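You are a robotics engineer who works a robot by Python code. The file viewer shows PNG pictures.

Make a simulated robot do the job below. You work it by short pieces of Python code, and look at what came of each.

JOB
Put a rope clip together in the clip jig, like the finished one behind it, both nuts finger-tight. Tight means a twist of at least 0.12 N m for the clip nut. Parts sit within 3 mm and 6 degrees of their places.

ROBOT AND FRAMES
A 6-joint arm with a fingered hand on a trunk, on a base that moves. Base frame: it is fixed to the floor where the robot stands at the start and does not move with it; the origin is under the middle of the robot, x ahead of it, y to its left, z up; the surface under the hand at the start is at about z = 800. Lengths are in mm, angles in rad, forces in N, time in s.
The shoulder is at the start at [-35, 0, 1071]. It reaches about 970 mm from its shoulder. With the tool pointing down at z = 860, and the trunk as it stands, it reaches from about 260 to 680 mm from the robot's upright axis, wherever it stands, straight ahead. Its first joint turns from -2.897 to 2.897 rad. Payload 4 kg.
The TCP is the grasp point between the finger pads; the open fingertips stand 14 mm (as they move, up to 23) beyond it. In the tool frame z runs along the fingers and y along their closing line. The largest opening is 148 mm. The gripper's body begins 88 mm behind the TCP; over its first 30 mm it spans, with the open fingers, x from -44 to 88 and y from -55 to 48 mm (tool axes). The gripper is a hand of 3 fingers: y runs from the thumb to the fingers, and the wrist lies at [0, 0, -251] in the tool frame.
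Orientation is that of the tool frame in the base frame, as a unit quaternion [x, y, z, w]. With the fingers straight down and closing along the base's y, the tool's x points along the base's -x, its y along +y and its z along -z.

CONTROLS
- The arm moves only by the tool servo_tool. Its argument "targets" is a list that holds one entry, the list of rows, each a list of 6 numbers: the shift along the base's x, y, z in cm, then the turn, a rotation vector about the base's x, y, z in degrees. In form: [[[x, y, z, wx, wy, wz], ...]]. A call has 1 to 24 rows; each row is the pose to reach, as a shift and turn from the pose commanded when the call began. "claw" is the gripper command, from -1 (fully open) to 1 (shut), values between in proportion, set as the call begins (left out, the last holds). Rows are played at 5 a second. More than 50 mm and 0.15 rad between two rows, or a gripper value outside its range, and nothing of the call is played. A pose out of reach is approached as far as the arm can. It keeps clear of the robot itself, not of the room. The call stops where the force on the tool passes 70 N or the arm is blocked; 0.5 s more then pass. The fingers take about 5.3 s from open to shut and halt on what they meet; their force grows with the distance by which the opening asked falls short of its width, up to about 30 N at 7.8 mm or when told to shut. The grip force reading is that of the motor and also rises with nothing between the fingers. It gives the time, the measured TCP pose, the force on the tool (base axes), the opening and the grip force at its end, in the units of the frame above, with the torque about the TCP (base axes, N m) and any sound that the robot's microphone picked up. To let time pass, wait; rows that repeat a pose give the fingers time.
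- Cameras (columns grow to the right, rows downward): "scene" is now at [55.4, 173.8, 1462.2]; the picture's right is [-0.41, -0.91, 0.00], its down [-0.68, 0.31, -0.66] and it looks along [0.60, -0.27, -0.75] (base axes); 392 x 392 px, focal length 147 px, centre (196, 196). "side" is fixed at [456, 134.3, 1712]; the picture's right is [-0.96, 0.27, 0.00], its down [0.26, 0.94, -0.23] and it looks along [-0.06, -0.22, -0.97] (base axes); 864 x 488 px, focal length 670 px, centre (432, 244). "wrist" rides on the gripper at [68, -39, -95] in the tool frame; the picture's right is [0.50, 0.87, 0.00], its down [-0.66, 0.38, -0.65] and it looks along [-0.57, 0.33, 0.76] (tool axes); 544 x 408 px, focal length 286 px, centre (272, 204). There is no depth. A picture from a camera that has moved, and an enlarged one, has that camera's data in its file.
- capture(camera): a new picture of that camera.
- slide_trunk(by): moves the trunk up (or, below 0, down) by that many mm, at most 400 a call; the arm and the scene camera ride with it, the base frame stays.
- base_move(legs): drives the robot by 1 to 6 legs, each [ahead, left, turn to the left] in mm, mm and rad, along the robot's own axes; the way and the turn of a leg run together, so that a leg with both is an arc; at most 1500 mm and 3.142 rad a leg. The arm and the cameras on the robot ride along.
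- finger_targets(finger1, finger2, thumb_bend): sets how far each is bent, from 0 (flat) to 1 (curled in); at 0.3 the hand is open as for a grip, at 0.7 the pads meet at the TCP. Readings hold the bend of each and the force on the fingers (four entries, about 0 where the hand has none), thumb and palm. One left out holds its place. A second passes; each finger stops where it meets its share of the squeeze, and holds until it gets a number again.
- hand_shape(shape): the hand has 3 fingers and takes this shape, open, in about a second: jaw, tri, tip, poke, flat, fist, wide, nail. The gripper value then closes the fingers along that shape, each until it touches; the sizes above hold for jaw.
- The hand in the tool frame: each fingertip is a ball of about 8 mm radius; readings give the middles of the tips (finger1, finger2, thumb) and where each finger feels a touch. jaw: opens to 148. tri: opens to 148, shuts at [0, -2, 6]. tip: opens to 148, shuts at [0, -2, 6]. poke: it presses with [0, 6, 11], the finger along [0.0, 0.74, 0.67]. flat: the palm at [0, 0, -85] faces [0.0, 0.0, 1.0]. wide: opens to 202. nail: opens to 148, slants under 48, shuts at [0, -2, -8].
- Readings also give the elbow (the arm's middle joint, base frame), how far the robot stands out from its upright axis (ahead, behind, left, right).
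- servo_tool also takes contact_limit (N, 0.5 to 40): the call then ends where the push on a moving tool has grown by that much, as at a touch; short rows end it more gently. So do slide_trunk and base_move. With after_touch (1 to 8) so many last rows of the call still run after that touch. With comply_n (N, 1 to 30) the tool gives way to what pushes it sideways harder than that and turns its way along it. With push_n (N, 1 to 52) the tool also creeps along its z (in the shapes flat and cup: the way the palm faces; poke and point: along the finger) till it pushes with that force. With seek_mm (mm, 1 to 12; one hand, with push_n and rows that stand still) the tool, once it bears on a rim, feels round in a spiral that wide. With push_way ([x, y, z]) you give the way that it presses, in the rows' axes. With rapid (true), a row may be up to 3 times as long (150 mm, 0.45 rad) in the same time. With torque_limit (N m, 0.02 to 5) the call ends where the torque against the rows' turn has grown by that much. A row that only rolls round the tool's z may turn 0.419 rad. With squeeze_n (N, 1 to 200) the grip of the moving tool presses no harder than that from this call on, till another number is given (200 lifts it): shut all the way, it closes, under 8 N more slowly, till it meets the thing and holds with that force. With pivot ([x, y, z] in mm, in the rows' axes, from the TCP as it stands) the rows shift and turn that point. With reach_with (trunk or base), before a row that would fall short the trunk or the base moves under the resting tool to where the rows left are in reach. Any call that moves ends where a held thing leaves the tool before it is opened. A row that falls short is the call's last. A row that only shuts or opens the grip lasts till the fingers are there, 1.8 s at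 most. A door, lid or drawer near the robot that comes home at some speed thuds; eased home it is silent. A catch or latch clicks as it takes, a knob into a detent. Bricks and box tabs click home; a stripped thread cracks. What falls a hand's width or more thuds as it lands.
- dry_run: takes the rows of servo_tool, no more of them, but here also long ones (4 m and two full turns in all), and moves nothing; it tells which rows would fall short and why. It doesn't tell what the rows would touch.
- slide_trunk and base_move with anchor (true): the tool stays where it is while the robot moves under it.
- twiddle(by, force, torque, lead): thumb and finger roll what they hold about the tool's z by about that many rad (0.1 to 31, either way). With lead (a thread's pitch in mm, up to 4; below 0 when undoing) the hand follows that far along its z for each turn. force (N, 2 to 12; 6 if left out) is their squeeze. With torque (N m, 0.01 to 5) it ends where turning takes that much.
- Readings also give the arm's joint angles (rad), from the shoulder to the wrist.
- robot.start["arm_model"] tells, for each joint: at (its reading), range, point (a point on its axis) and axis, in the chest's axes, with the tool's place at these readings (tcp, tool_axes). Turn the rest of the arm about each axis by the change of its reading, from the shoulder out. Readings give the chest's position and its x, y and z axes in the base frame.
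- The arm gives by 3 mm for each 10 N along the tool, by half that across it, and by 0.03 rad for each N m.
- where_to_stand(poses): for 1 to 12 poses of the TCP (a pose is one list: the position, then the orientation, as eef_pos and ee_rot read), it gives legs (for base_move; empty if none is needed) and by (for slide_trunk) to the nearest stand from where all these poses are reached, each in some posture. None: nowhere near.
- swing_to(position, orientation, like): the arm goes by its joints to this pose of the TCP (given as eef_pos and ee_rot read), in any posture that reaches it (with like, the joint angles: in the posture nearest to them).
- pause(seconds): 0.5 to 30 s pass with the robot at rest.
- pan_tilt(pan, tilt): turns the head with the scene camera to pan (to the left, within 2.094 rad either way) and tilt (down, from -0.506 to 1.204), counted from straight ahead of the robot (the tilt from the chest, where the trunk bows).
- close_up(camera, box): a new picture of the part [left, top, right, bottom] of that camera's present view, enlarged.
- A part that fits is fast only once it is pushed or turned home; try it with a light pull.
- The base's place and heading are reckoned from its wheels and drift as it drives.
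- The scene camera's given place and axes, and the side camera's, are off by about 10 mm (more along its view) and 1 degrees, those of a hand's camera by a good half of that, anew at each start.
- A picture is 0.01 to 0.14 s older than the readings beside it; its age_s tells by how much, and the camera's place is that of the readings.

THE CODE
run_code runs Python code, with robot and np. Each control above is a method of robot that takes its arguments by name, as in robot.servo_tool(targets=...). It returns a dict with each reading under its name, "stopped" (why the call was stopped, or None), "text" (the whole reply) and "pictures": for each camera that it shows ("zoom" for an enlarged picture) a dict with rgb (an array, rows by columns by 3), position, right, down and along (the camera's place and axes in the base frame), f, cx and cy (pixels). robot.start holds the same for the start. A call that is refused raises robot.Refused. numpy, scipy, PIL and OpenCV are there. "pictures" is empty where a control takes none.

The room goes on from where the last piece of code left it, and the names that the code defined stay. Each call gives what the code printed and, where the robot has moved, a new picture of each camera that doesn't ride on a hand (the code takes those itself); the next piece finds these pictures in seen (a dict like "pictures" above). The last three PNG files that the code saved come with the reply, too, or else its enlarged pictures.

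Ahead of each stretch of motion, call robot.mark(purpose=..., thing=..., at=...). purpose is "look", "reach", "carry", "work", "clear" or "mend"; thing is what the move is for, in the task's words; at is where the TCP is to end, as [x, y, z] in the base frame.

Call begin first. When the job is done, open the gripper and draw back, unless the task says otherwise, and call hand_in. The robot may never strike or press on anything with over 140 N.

Request:
begin()

```text
The code runs in /workdir/runs/start0.
clock: 0.0
eef_pos: [426.3, -111.3, 1053.9]
ee_rot: [0.001, 1.0, -0.001, 0.0]
ft_force: [-0.3, -0.2, -0.1]
torque: [-0.02, -0.01, 0.02]
gripper_width: 147.9
grip_force: 0.1
shape: jaw
bend: [0.3, 0.3, 0.3]
finger forces: [0.0, 0.0, 0.0, 0.0, 0.0, 0.0]
fingertips: [[70.8, 40.3, 5.7], [-71.1, 41.1, 5.6], [-0.1, -82.2, 6.1]]
joint angles: [0.264, 0.131, 0.0, 1.716, 0.049, 1.133, -1.85]
elbow: [106.3, -20.7, 1419.7]
trunk travel left (down, up): [-223.0, 94.0]
robot x, y, heading: [-2.1, -1.8, -0.003]
stands out: [509.0, 303.0, 357.0, 260.0]
chest position: [-64.0, 0.5, 1075.8]
chest axes: [[0.9856, 0.0, -0.1694], [0.0, 1.0, 0.0], [0.1694, 0.0, 0.9856]]
head pan, tilt: [-0.422, 0.848]
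at 0 s; pictures: scene, side
```

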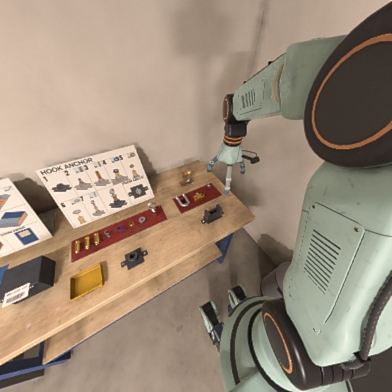

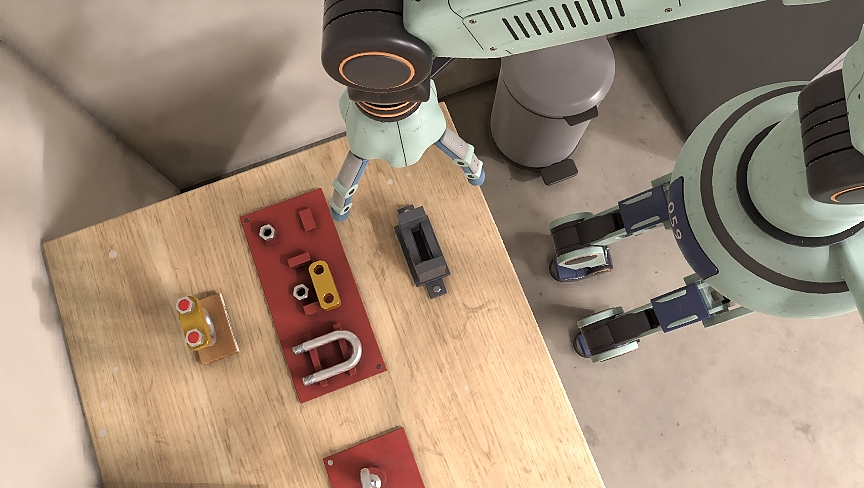

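```python
from PIL import Image
import json
print(robot.start.keys())
print(robot.start['arm_model'])
for k,p in robot.start['pictures'].items():
    print(k,{a:(b if a!='rgb' else b.shape) for a,b in p.items()})
def save(p,name,s=1):
    im=Image.fromarray(p['rgb'])
    if s!=1: im=im.resize((int(im.width*s),int(im.height*s)),Image.LANCZOS)
    im.save(name)
Z={}
for n,b in dict(mat=[230,180,400,410],jig=[370,190,480,310],fin=[160,275,260,375]).items():
    r=robot.close_up(camera='side',box=b)
    p=r['pictures']['zoom'];Z[n]=p
    print(n,{a:(b if a!='rgb' else b.shape) for a,b in p.items()})
    save(p,n+'.png')
```

```text
dict_keys(['stopped', 'text', 'clock', 'eef_pos', 'ee_rot', 'ft_force', 'torque', 'gripper_width', 'grip_force', 'shape', 'bend', 'finger forces', 'fingertips', 'joint angles', 'elbow', 'trunk travel left (down, up)', 'robot x, y, heading', 'stands out', 'chest position', 'chest axes', 'head pan, tilt', 'pictures', 'arm_model'])
{'at': [0.26302, 0.13038, 0.0, 1.71514, 0.04869, 1.13202, -1.85092], 'range': [[-2.86234, 2.86234], [-1.46608, 2.05949], [0.0, 0.0], [0.03491, 2.56563], [-2.86234, 2.86234], [-2.00713, 2.00713], [-3.00197, 3.00197]], 'point': [[30.0, 0.0, -167.5], [30.0, 0.0, 0.0], [44.1, -3.8, 111.4], [113.4, -22.5, 366.3], [226.1, -52.8, 372.9], [444.6, -111.7, 309.1], [456.4, -111.6, 240.1]], 'axis': [[0.0, 0.0, -1.0], [0.2601, 0.9656, 0.0], [0.0, 0.0, 0.0], [0.2601, 0.9656, 0.0], [0.9294, -0.2503, -0.2713], [0.2725, 0.961, 0.0469], [0.1694, 0.0001, -0.9856]], 'slides': [False, False, False, False, False, False, False], 'tcp': [487.0, -111.6, 62.1], 'tool_axes': [[-0.9856, 0.0001, -0.1694], [0.0001, 1.0, 0.0001], [0.1694, 0.0001, -0.9856]]}
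scene {'position': array([  55.4,  173.8, 1462.2]), 'right': array([-0.4106, -0.9118,  0.    ]), 'down': array([-0.684 ,  0.308 , -0.6612]), 'along': array([ 0.6029, -0.2715, -0.7502]), 'f': 147.2, 'cx': 196.0, 'cy': 196.0, 'age_s': 0.04, 'rgb': (392, 392, 3)}
wrist {'position': array([ 358.1, -150.9, 1147.8]), 'right': array([-0.5009,  0.8655,  0.    ]), 'down': array([0.6562, 0.3798, 0.652 ]), 'along': array([ 0.5643,  0.3266, -0.7582]), 'f': 286.1, 'cx': 272.0, 'cy': 204.0, 'age_s': 0.025, 'rgb': (408, 544, 3)}
side {'position': array([ 456. ,  134.3, 1712. ]), 'right': array([-0.9635,  0.2679,  0.    ]), 'down': array([ 0.2607,  0.9375, -0.2304]), 'along': array([-0.0617, -0.222 , -0.9731]), 'f': 670.4, 'cx': 432.0, 'cy': 244.0, 'age_s': 0.087, 'rgb': (488, 864, 3)}
mat {'position': array([ 456. ,  134.3, 1712. ]), 'right': array([-0.9635,  0.2679,  0.    ]), 'down': array([ 0.2607,  0.9375, -0.2304]), 'along': array([-0.0617, -0.222 , -0.9731]), 'f': 1422.4, 'cx': 680.2, 'cy': 135.8, 'age_s': 0.087, 'rgb': (488, 864, 3)}
jig {'position': array([ 456. ,  134.3, 1712. ]), 'right': array([-0.9635,  0.2679,  0.    ]), 'down': array([ 0.2607,  0.9375, -0.2304]), 'along': array([-0.0617, -0.222 , -0.9731]), 'f': 2726.2, 'cx': 460.5, 'cy': 219.6, 'age_s': 0.087, 'rgb': (488, 864, 3)}
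fin {'position': array([ 456. ,  134.3, 1712. ]), 'right': array([-0.9635,  0.2679,  0.    ]), 'down': array([ 0.2607,  0.9375, -0.2304]), 'along': array([-0.0617, -0.222 , -0.9731]), 'f': 3271.5, 'cx': 1515.4, 'cy': -151.3, 'age_s': 0.087, 'rgb': (488, 864, 3)}
at 0 s; pictures: mat.png, jig.png, fin.png
```

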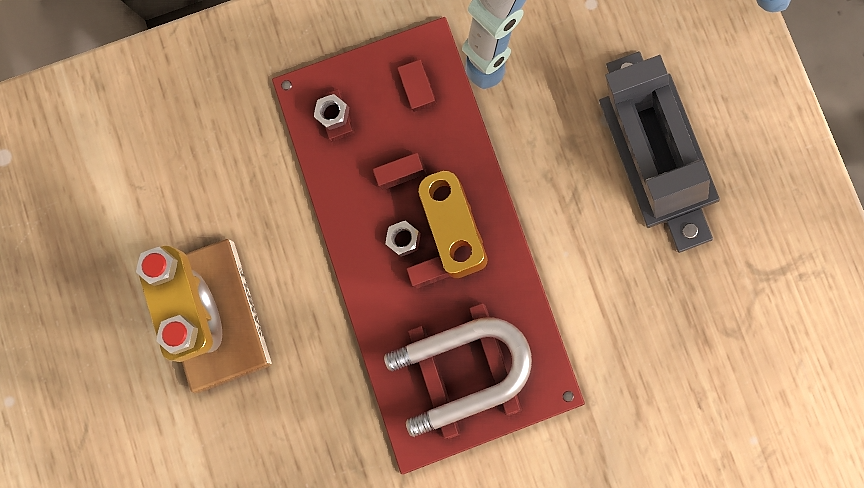

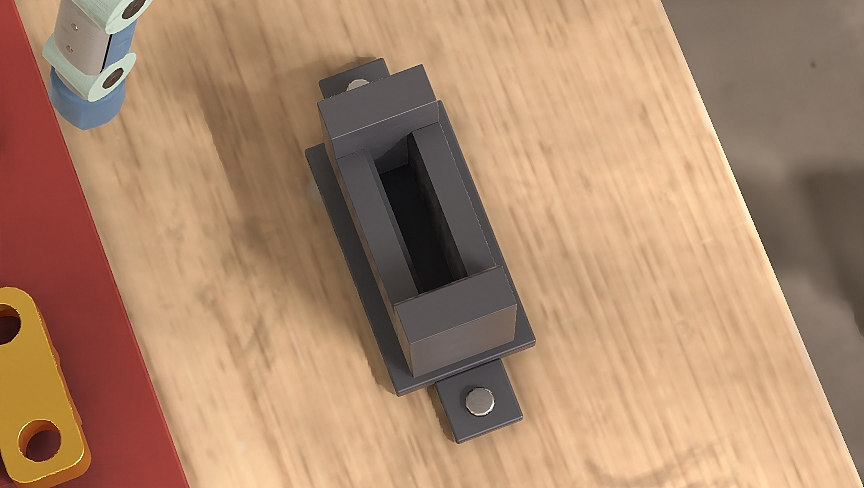

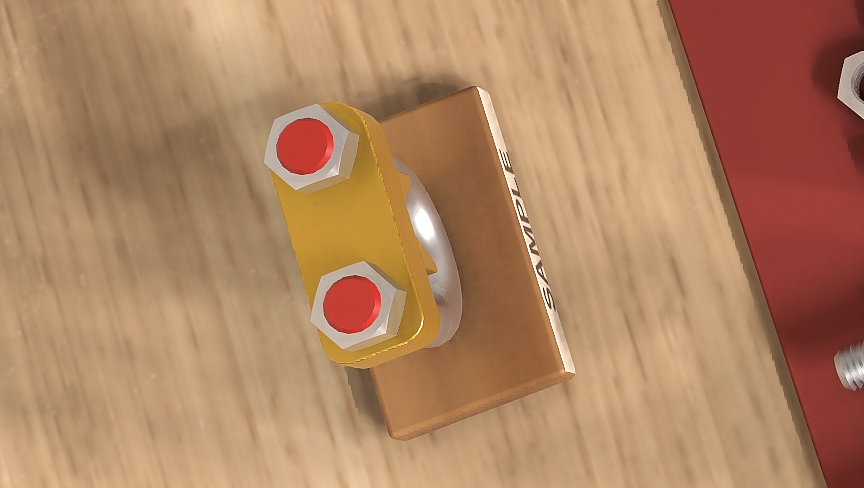

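```python
r=robot.capture(camera='wrist'); W0=r['pictures']['wrist']; save(W0,'w0.png',2)
r=robot.close_up(camera='scene',box=[165,160,235,230]); Z['sc']=r['pictures']['zoom']; save(Z['sc'],'sc.png',2.5)
print(Z['sc']['f'])
```

```text
824.3
at 0 s; pictures: w0.png, sc.png
```

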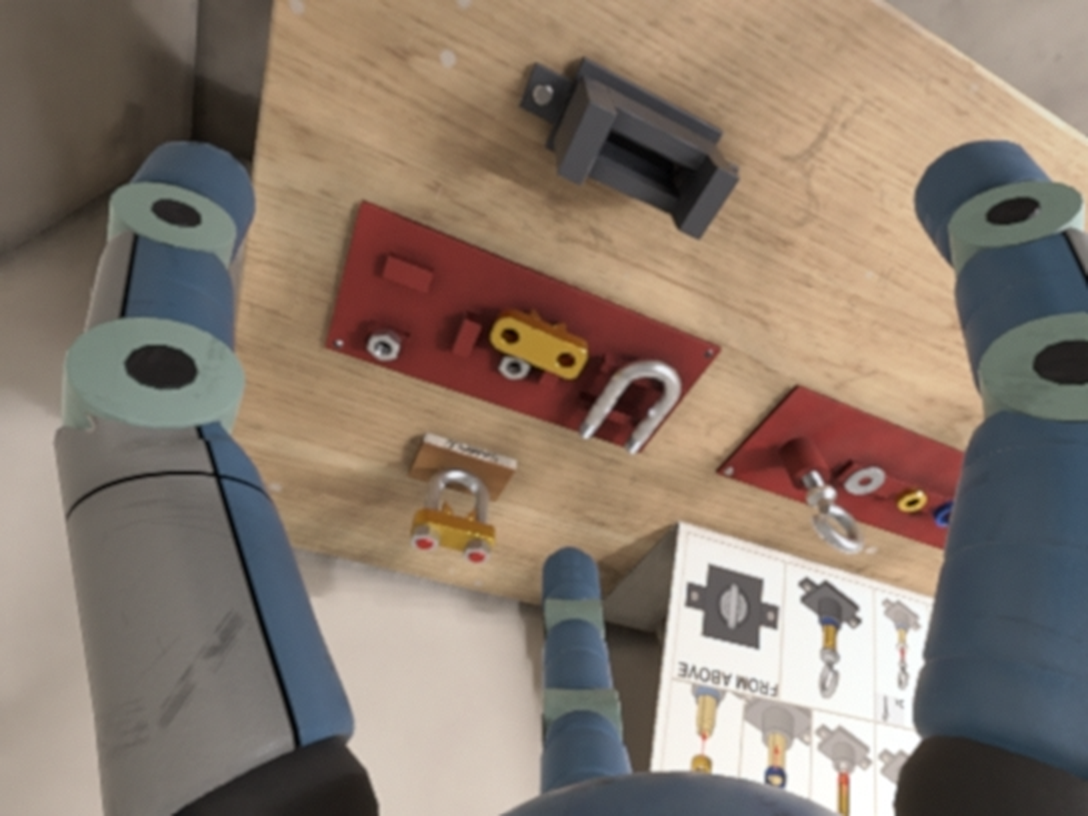

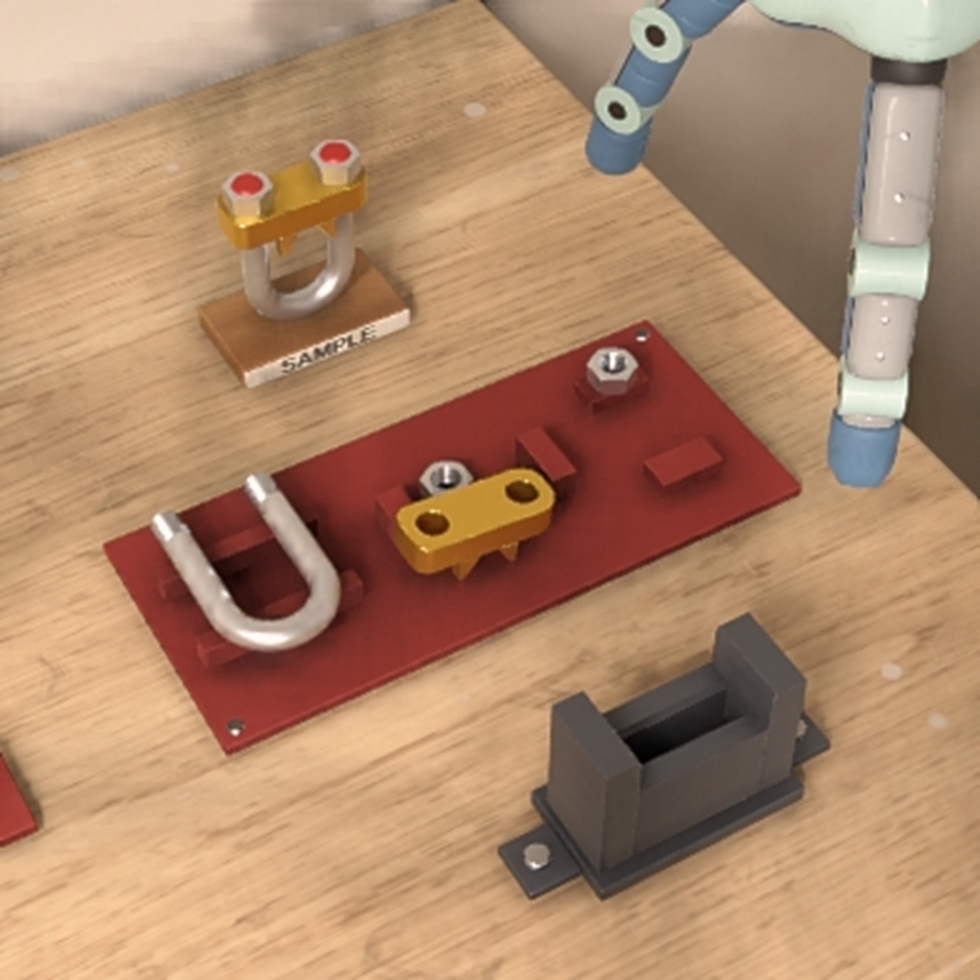

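```python
def cu(cam,box,name,s=1):
    r=robot.close_up(camera=cam,box=box); p=r['pictures']['zoom']; Z[name]=p; save(p,name+'.png',s); return p
cu('side',[255,315,399,396],'s_u',1.5)
cu('side',[240,245,384,326],'s_sad',1.5)
cu('side',[215,180,359,261],'s_nut',1.5)
```

```text
at 0 s; pictures: s_u.png, s_sad.png, s_nut.png
```

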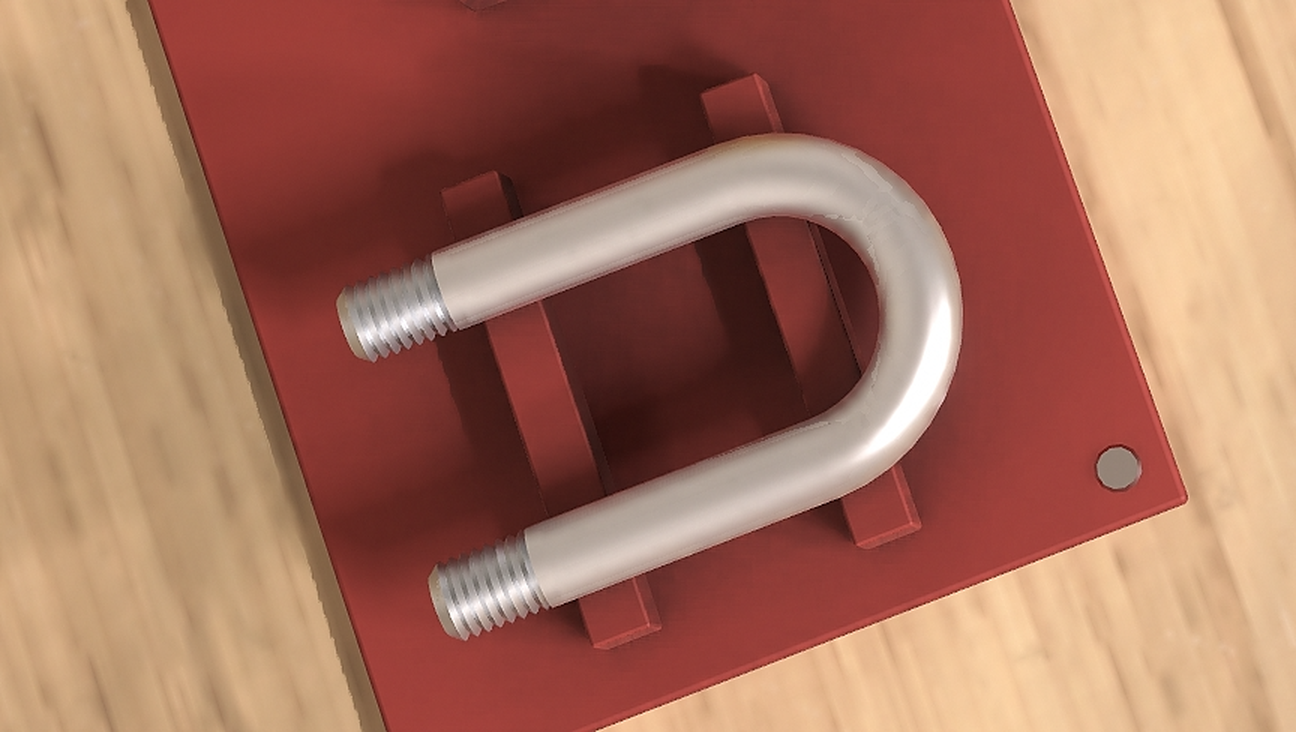

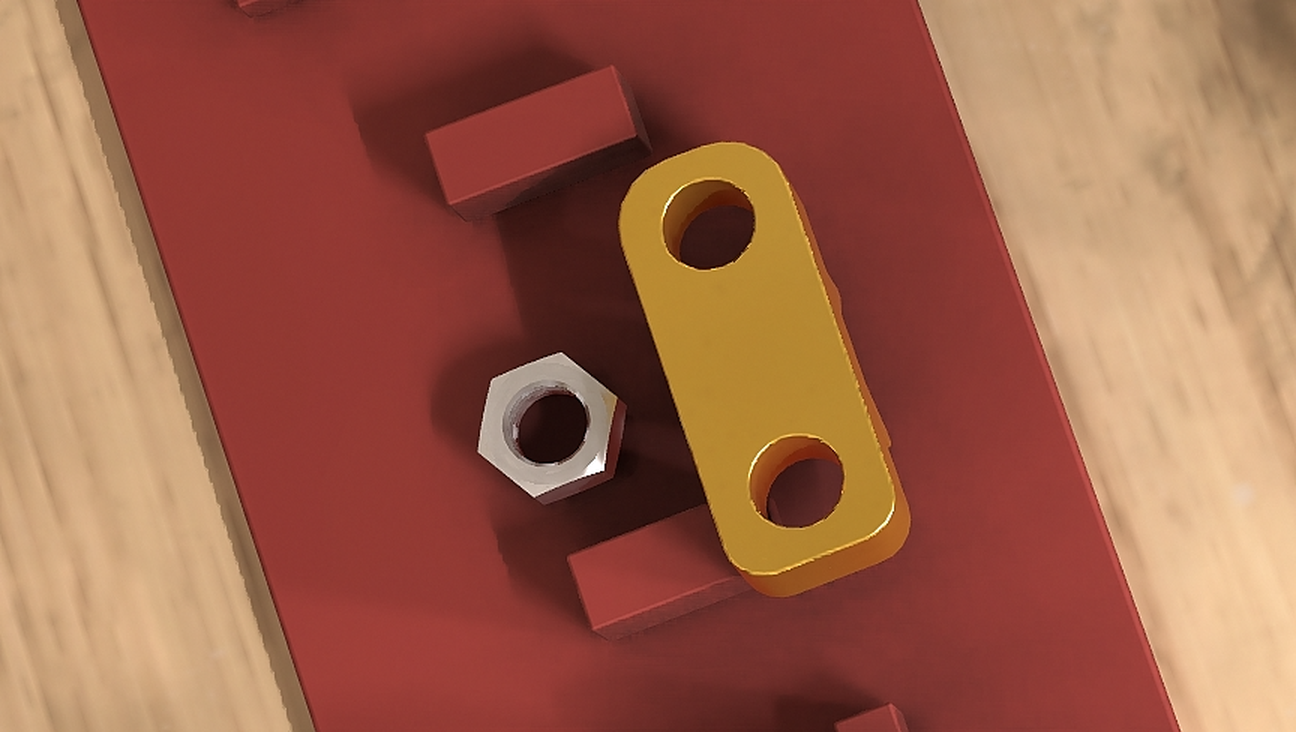

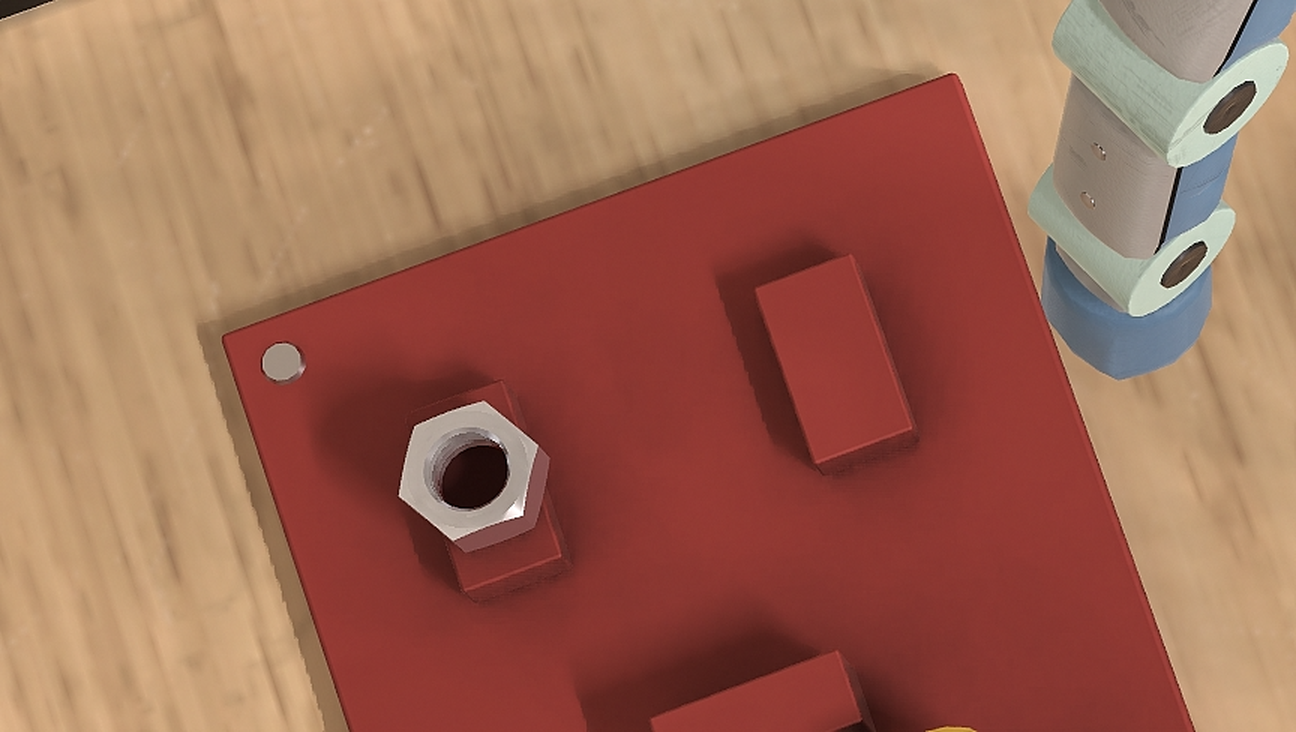

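```python
cu('scene',[170,188,198,216],'c_u',2.5)
cu('scene',[190,180,224,214],'c_sad',2.5)
cu('scene',[198,199,226,227],'c_jig',2.5)
```

```text
at 0 s; pictures: c_u.png, c_sad.png, c_jig.png
```

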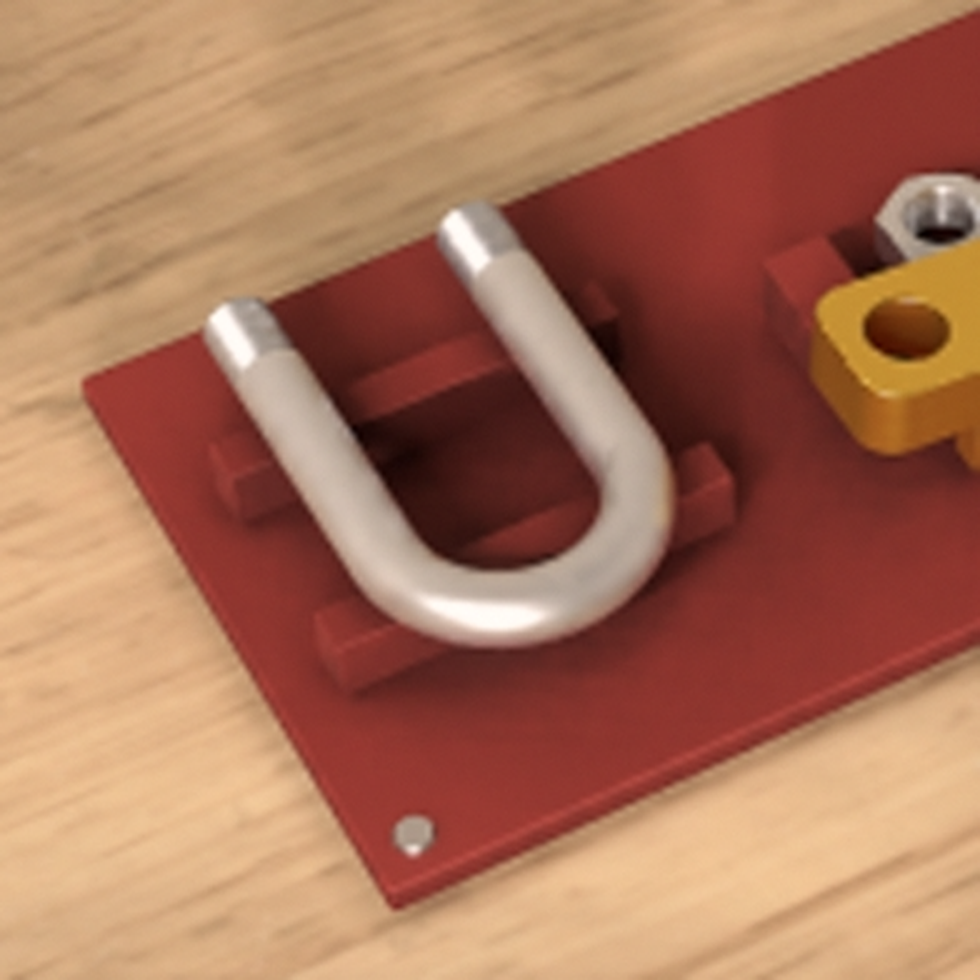

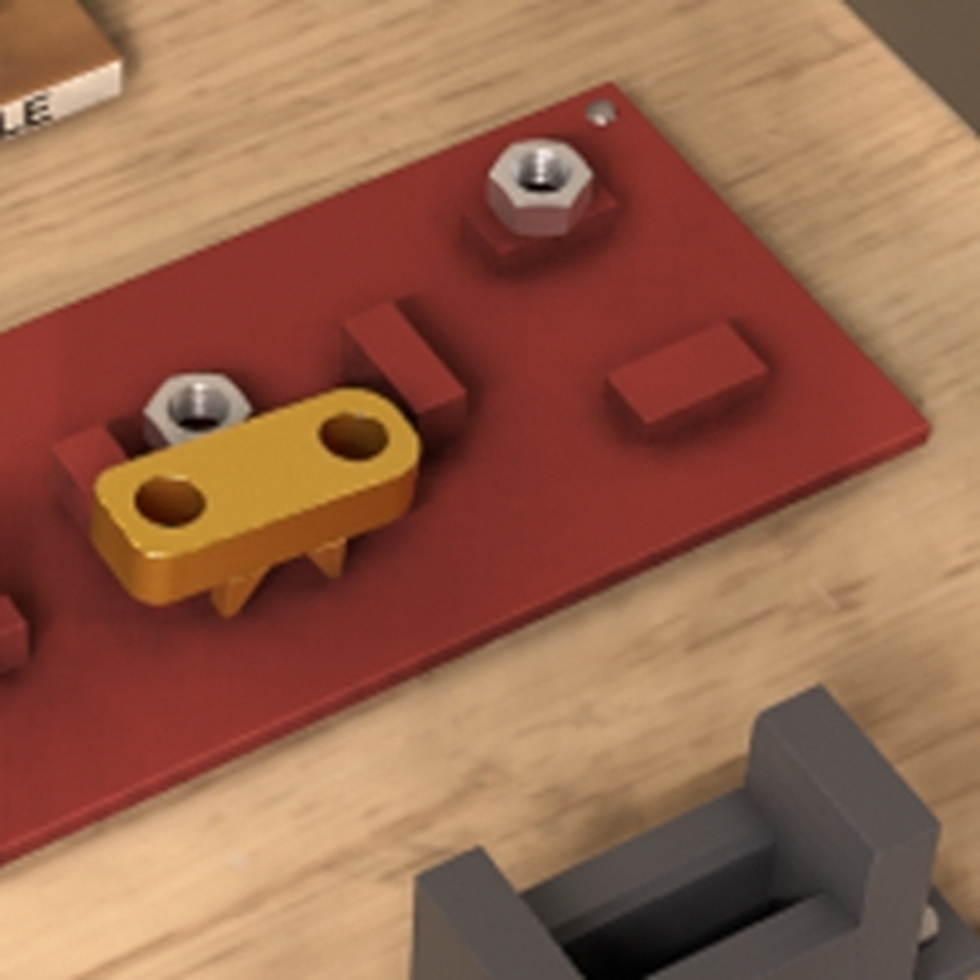

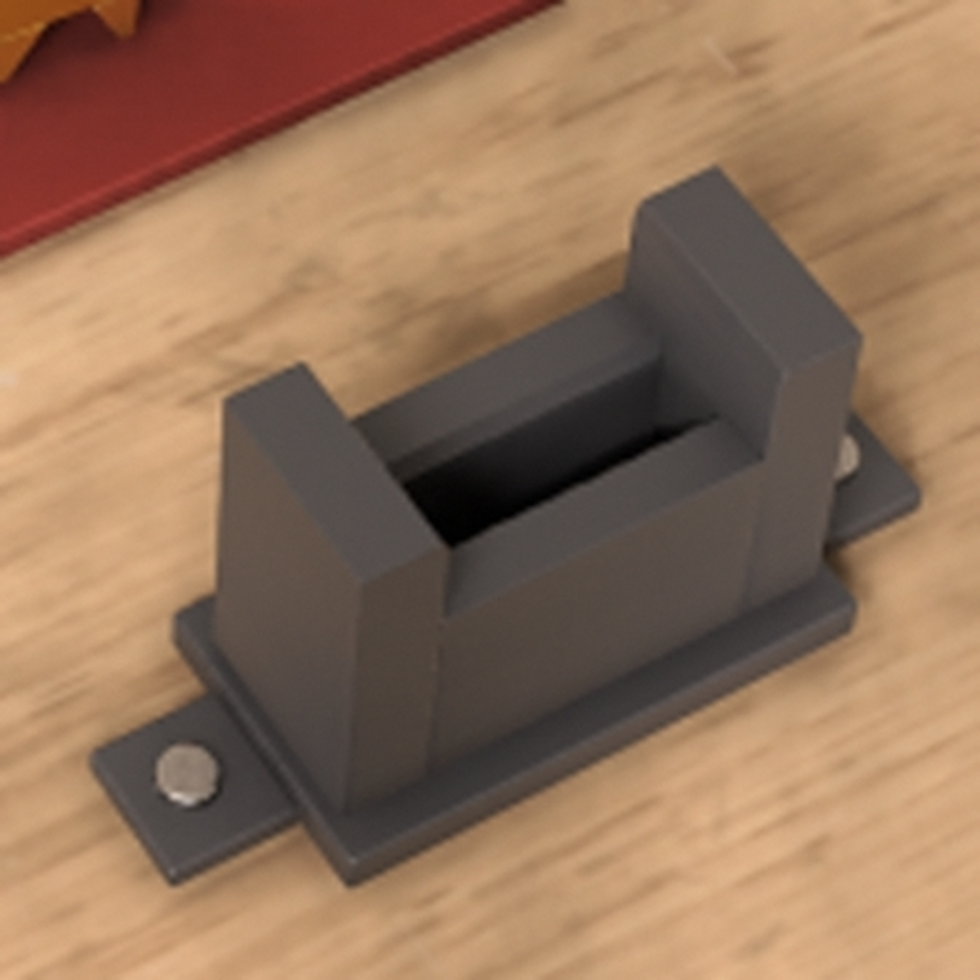

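```python
cu('wrist',[230,140,366,242],'w_u',2)
cu('wrist',[150,90,300,202],'w_sad',2)
cu('wrist',[250,22,386,124],'w_jig',2)
```

```text
at 0 s; pictures: w_u.png, w_sad.png, w_jig.png
```

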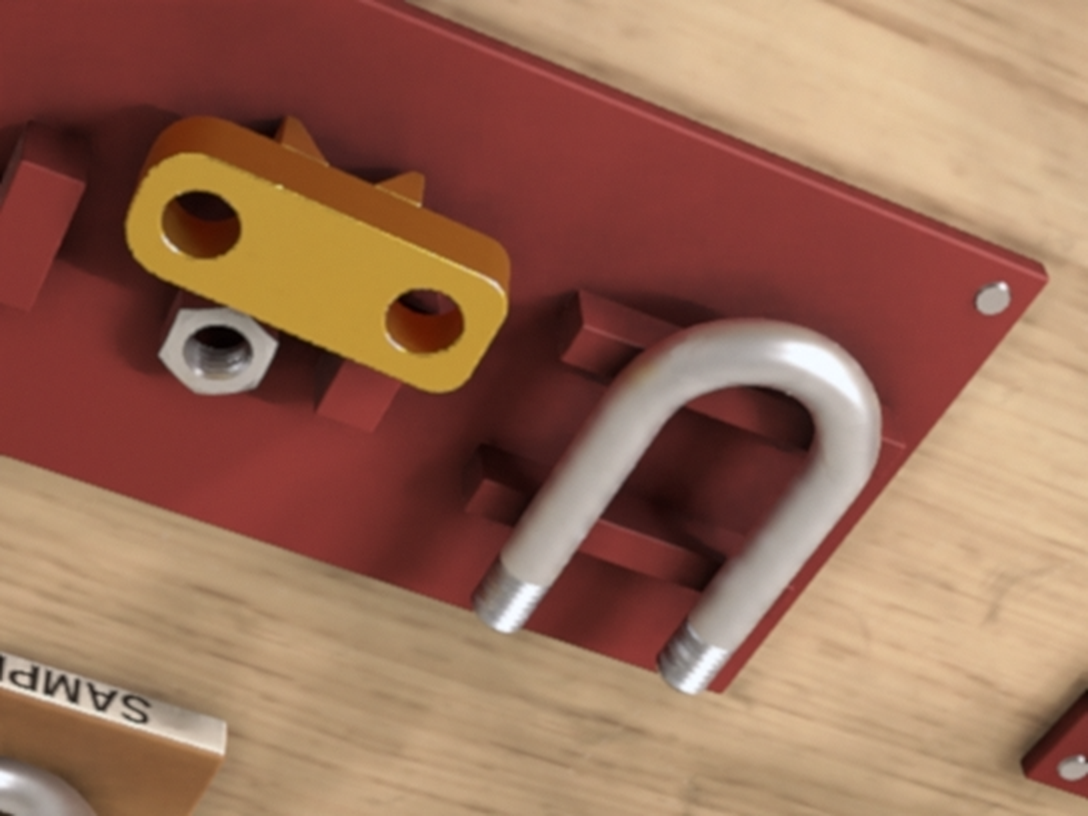

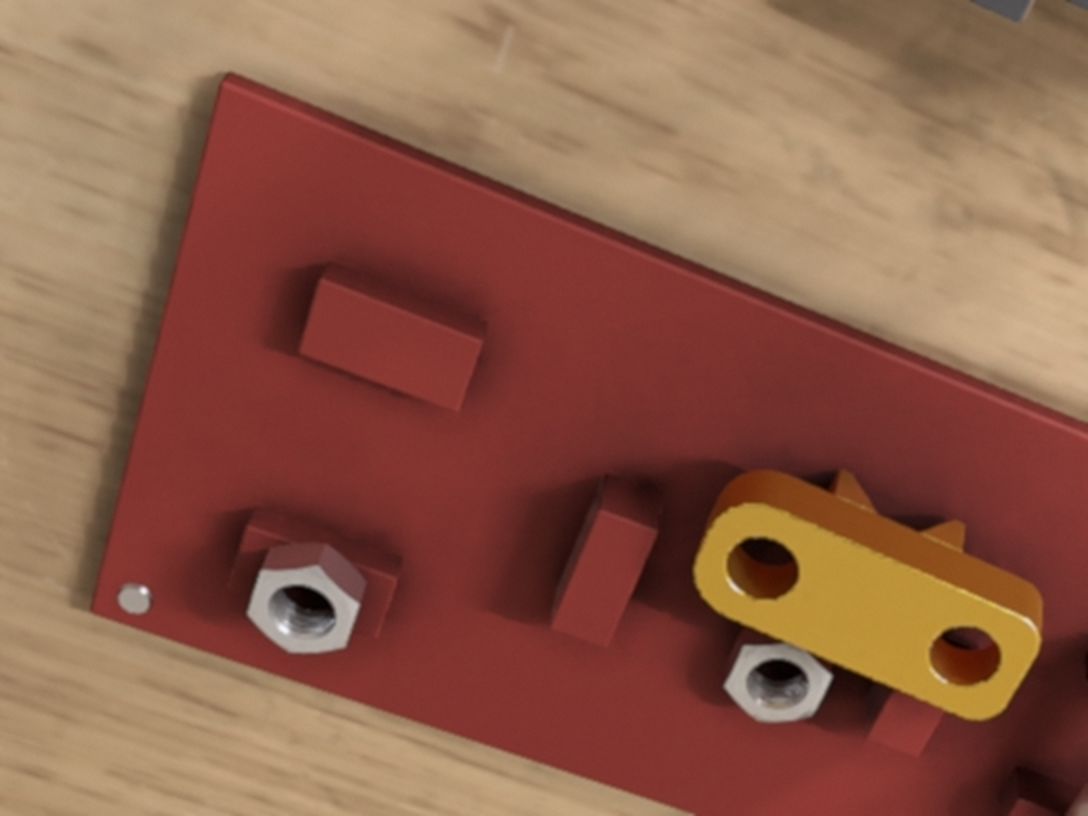

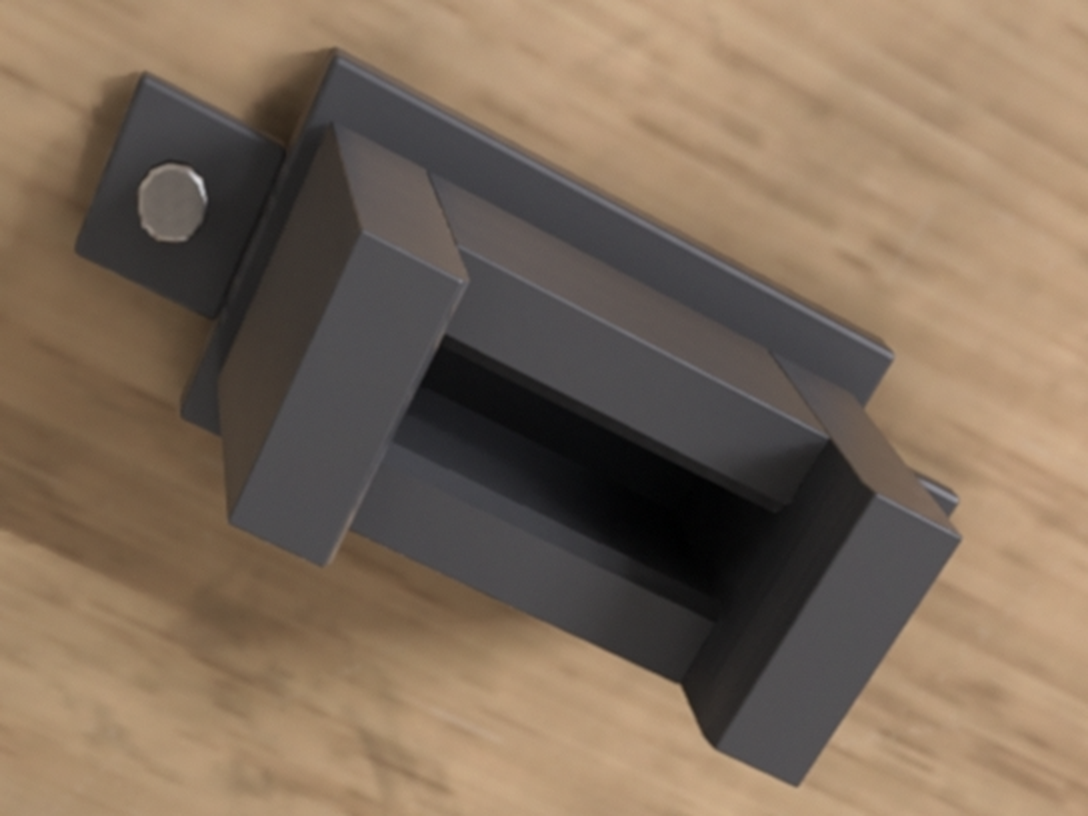

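```python
cu('side',[330,198,510,300],'s_jig',1.5)
cu('scene',[174,164,198,188],'c_fin',2.5)
cu('wrist',[180,210,280,285],'w_fin',2)
```

```text
at 0 s; pictures: s_jig.png, c_fin.png, w_fin.png
```

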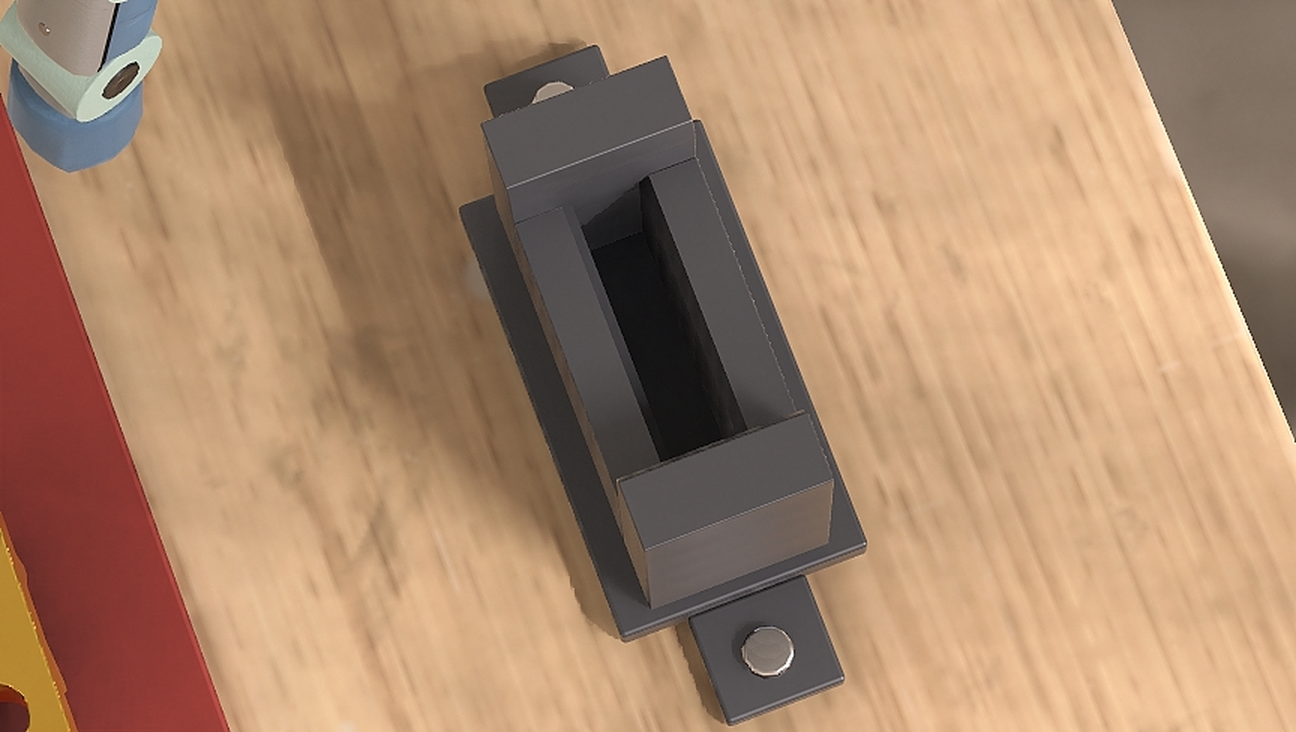

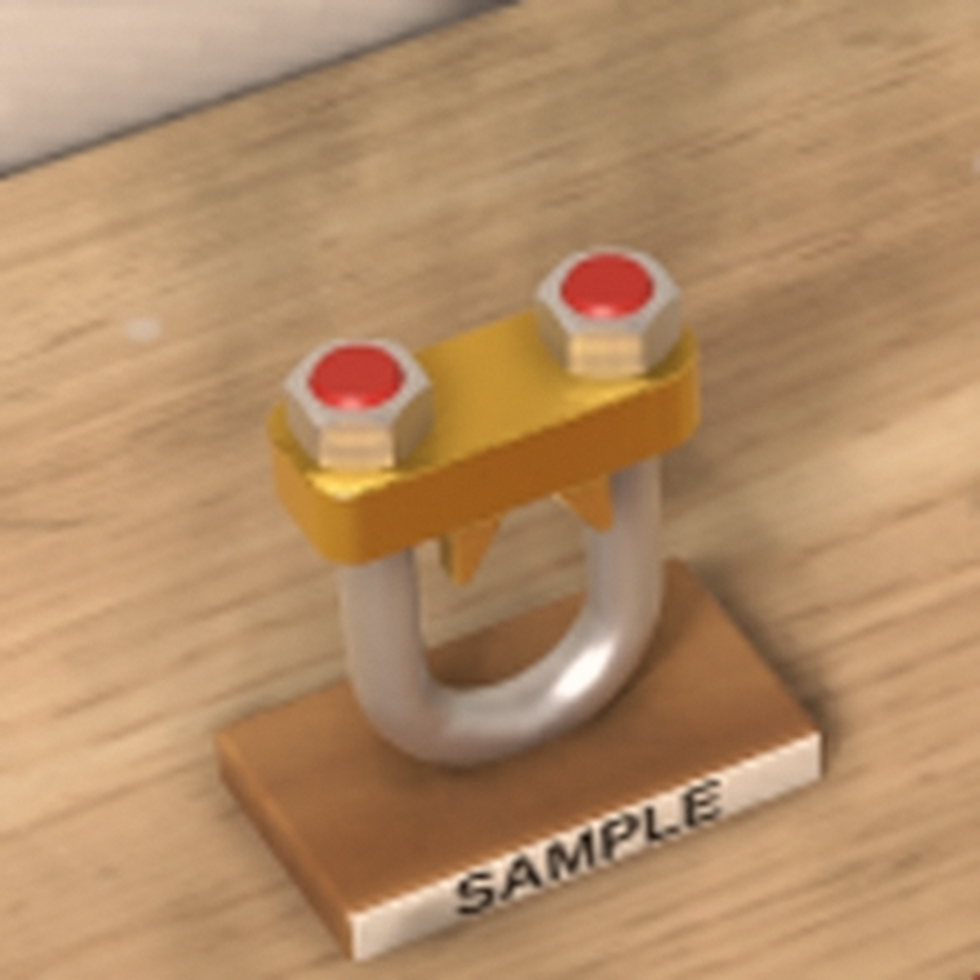

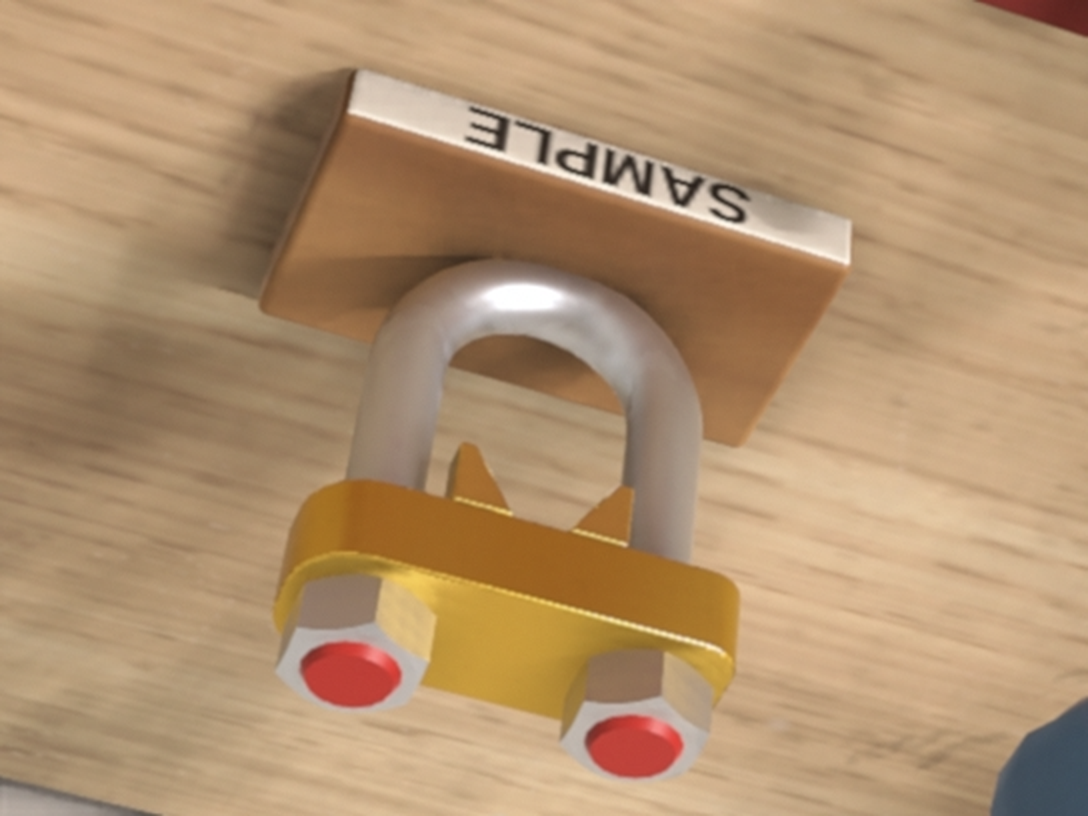

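```python
cu('side',[290,90,540,231],'s_hand',1.5)
cu('scene',[200,130,270,200],'c_hand',2.5)
```

```text
at 0 s; pictures: s_hand.png, c_hand.png
```

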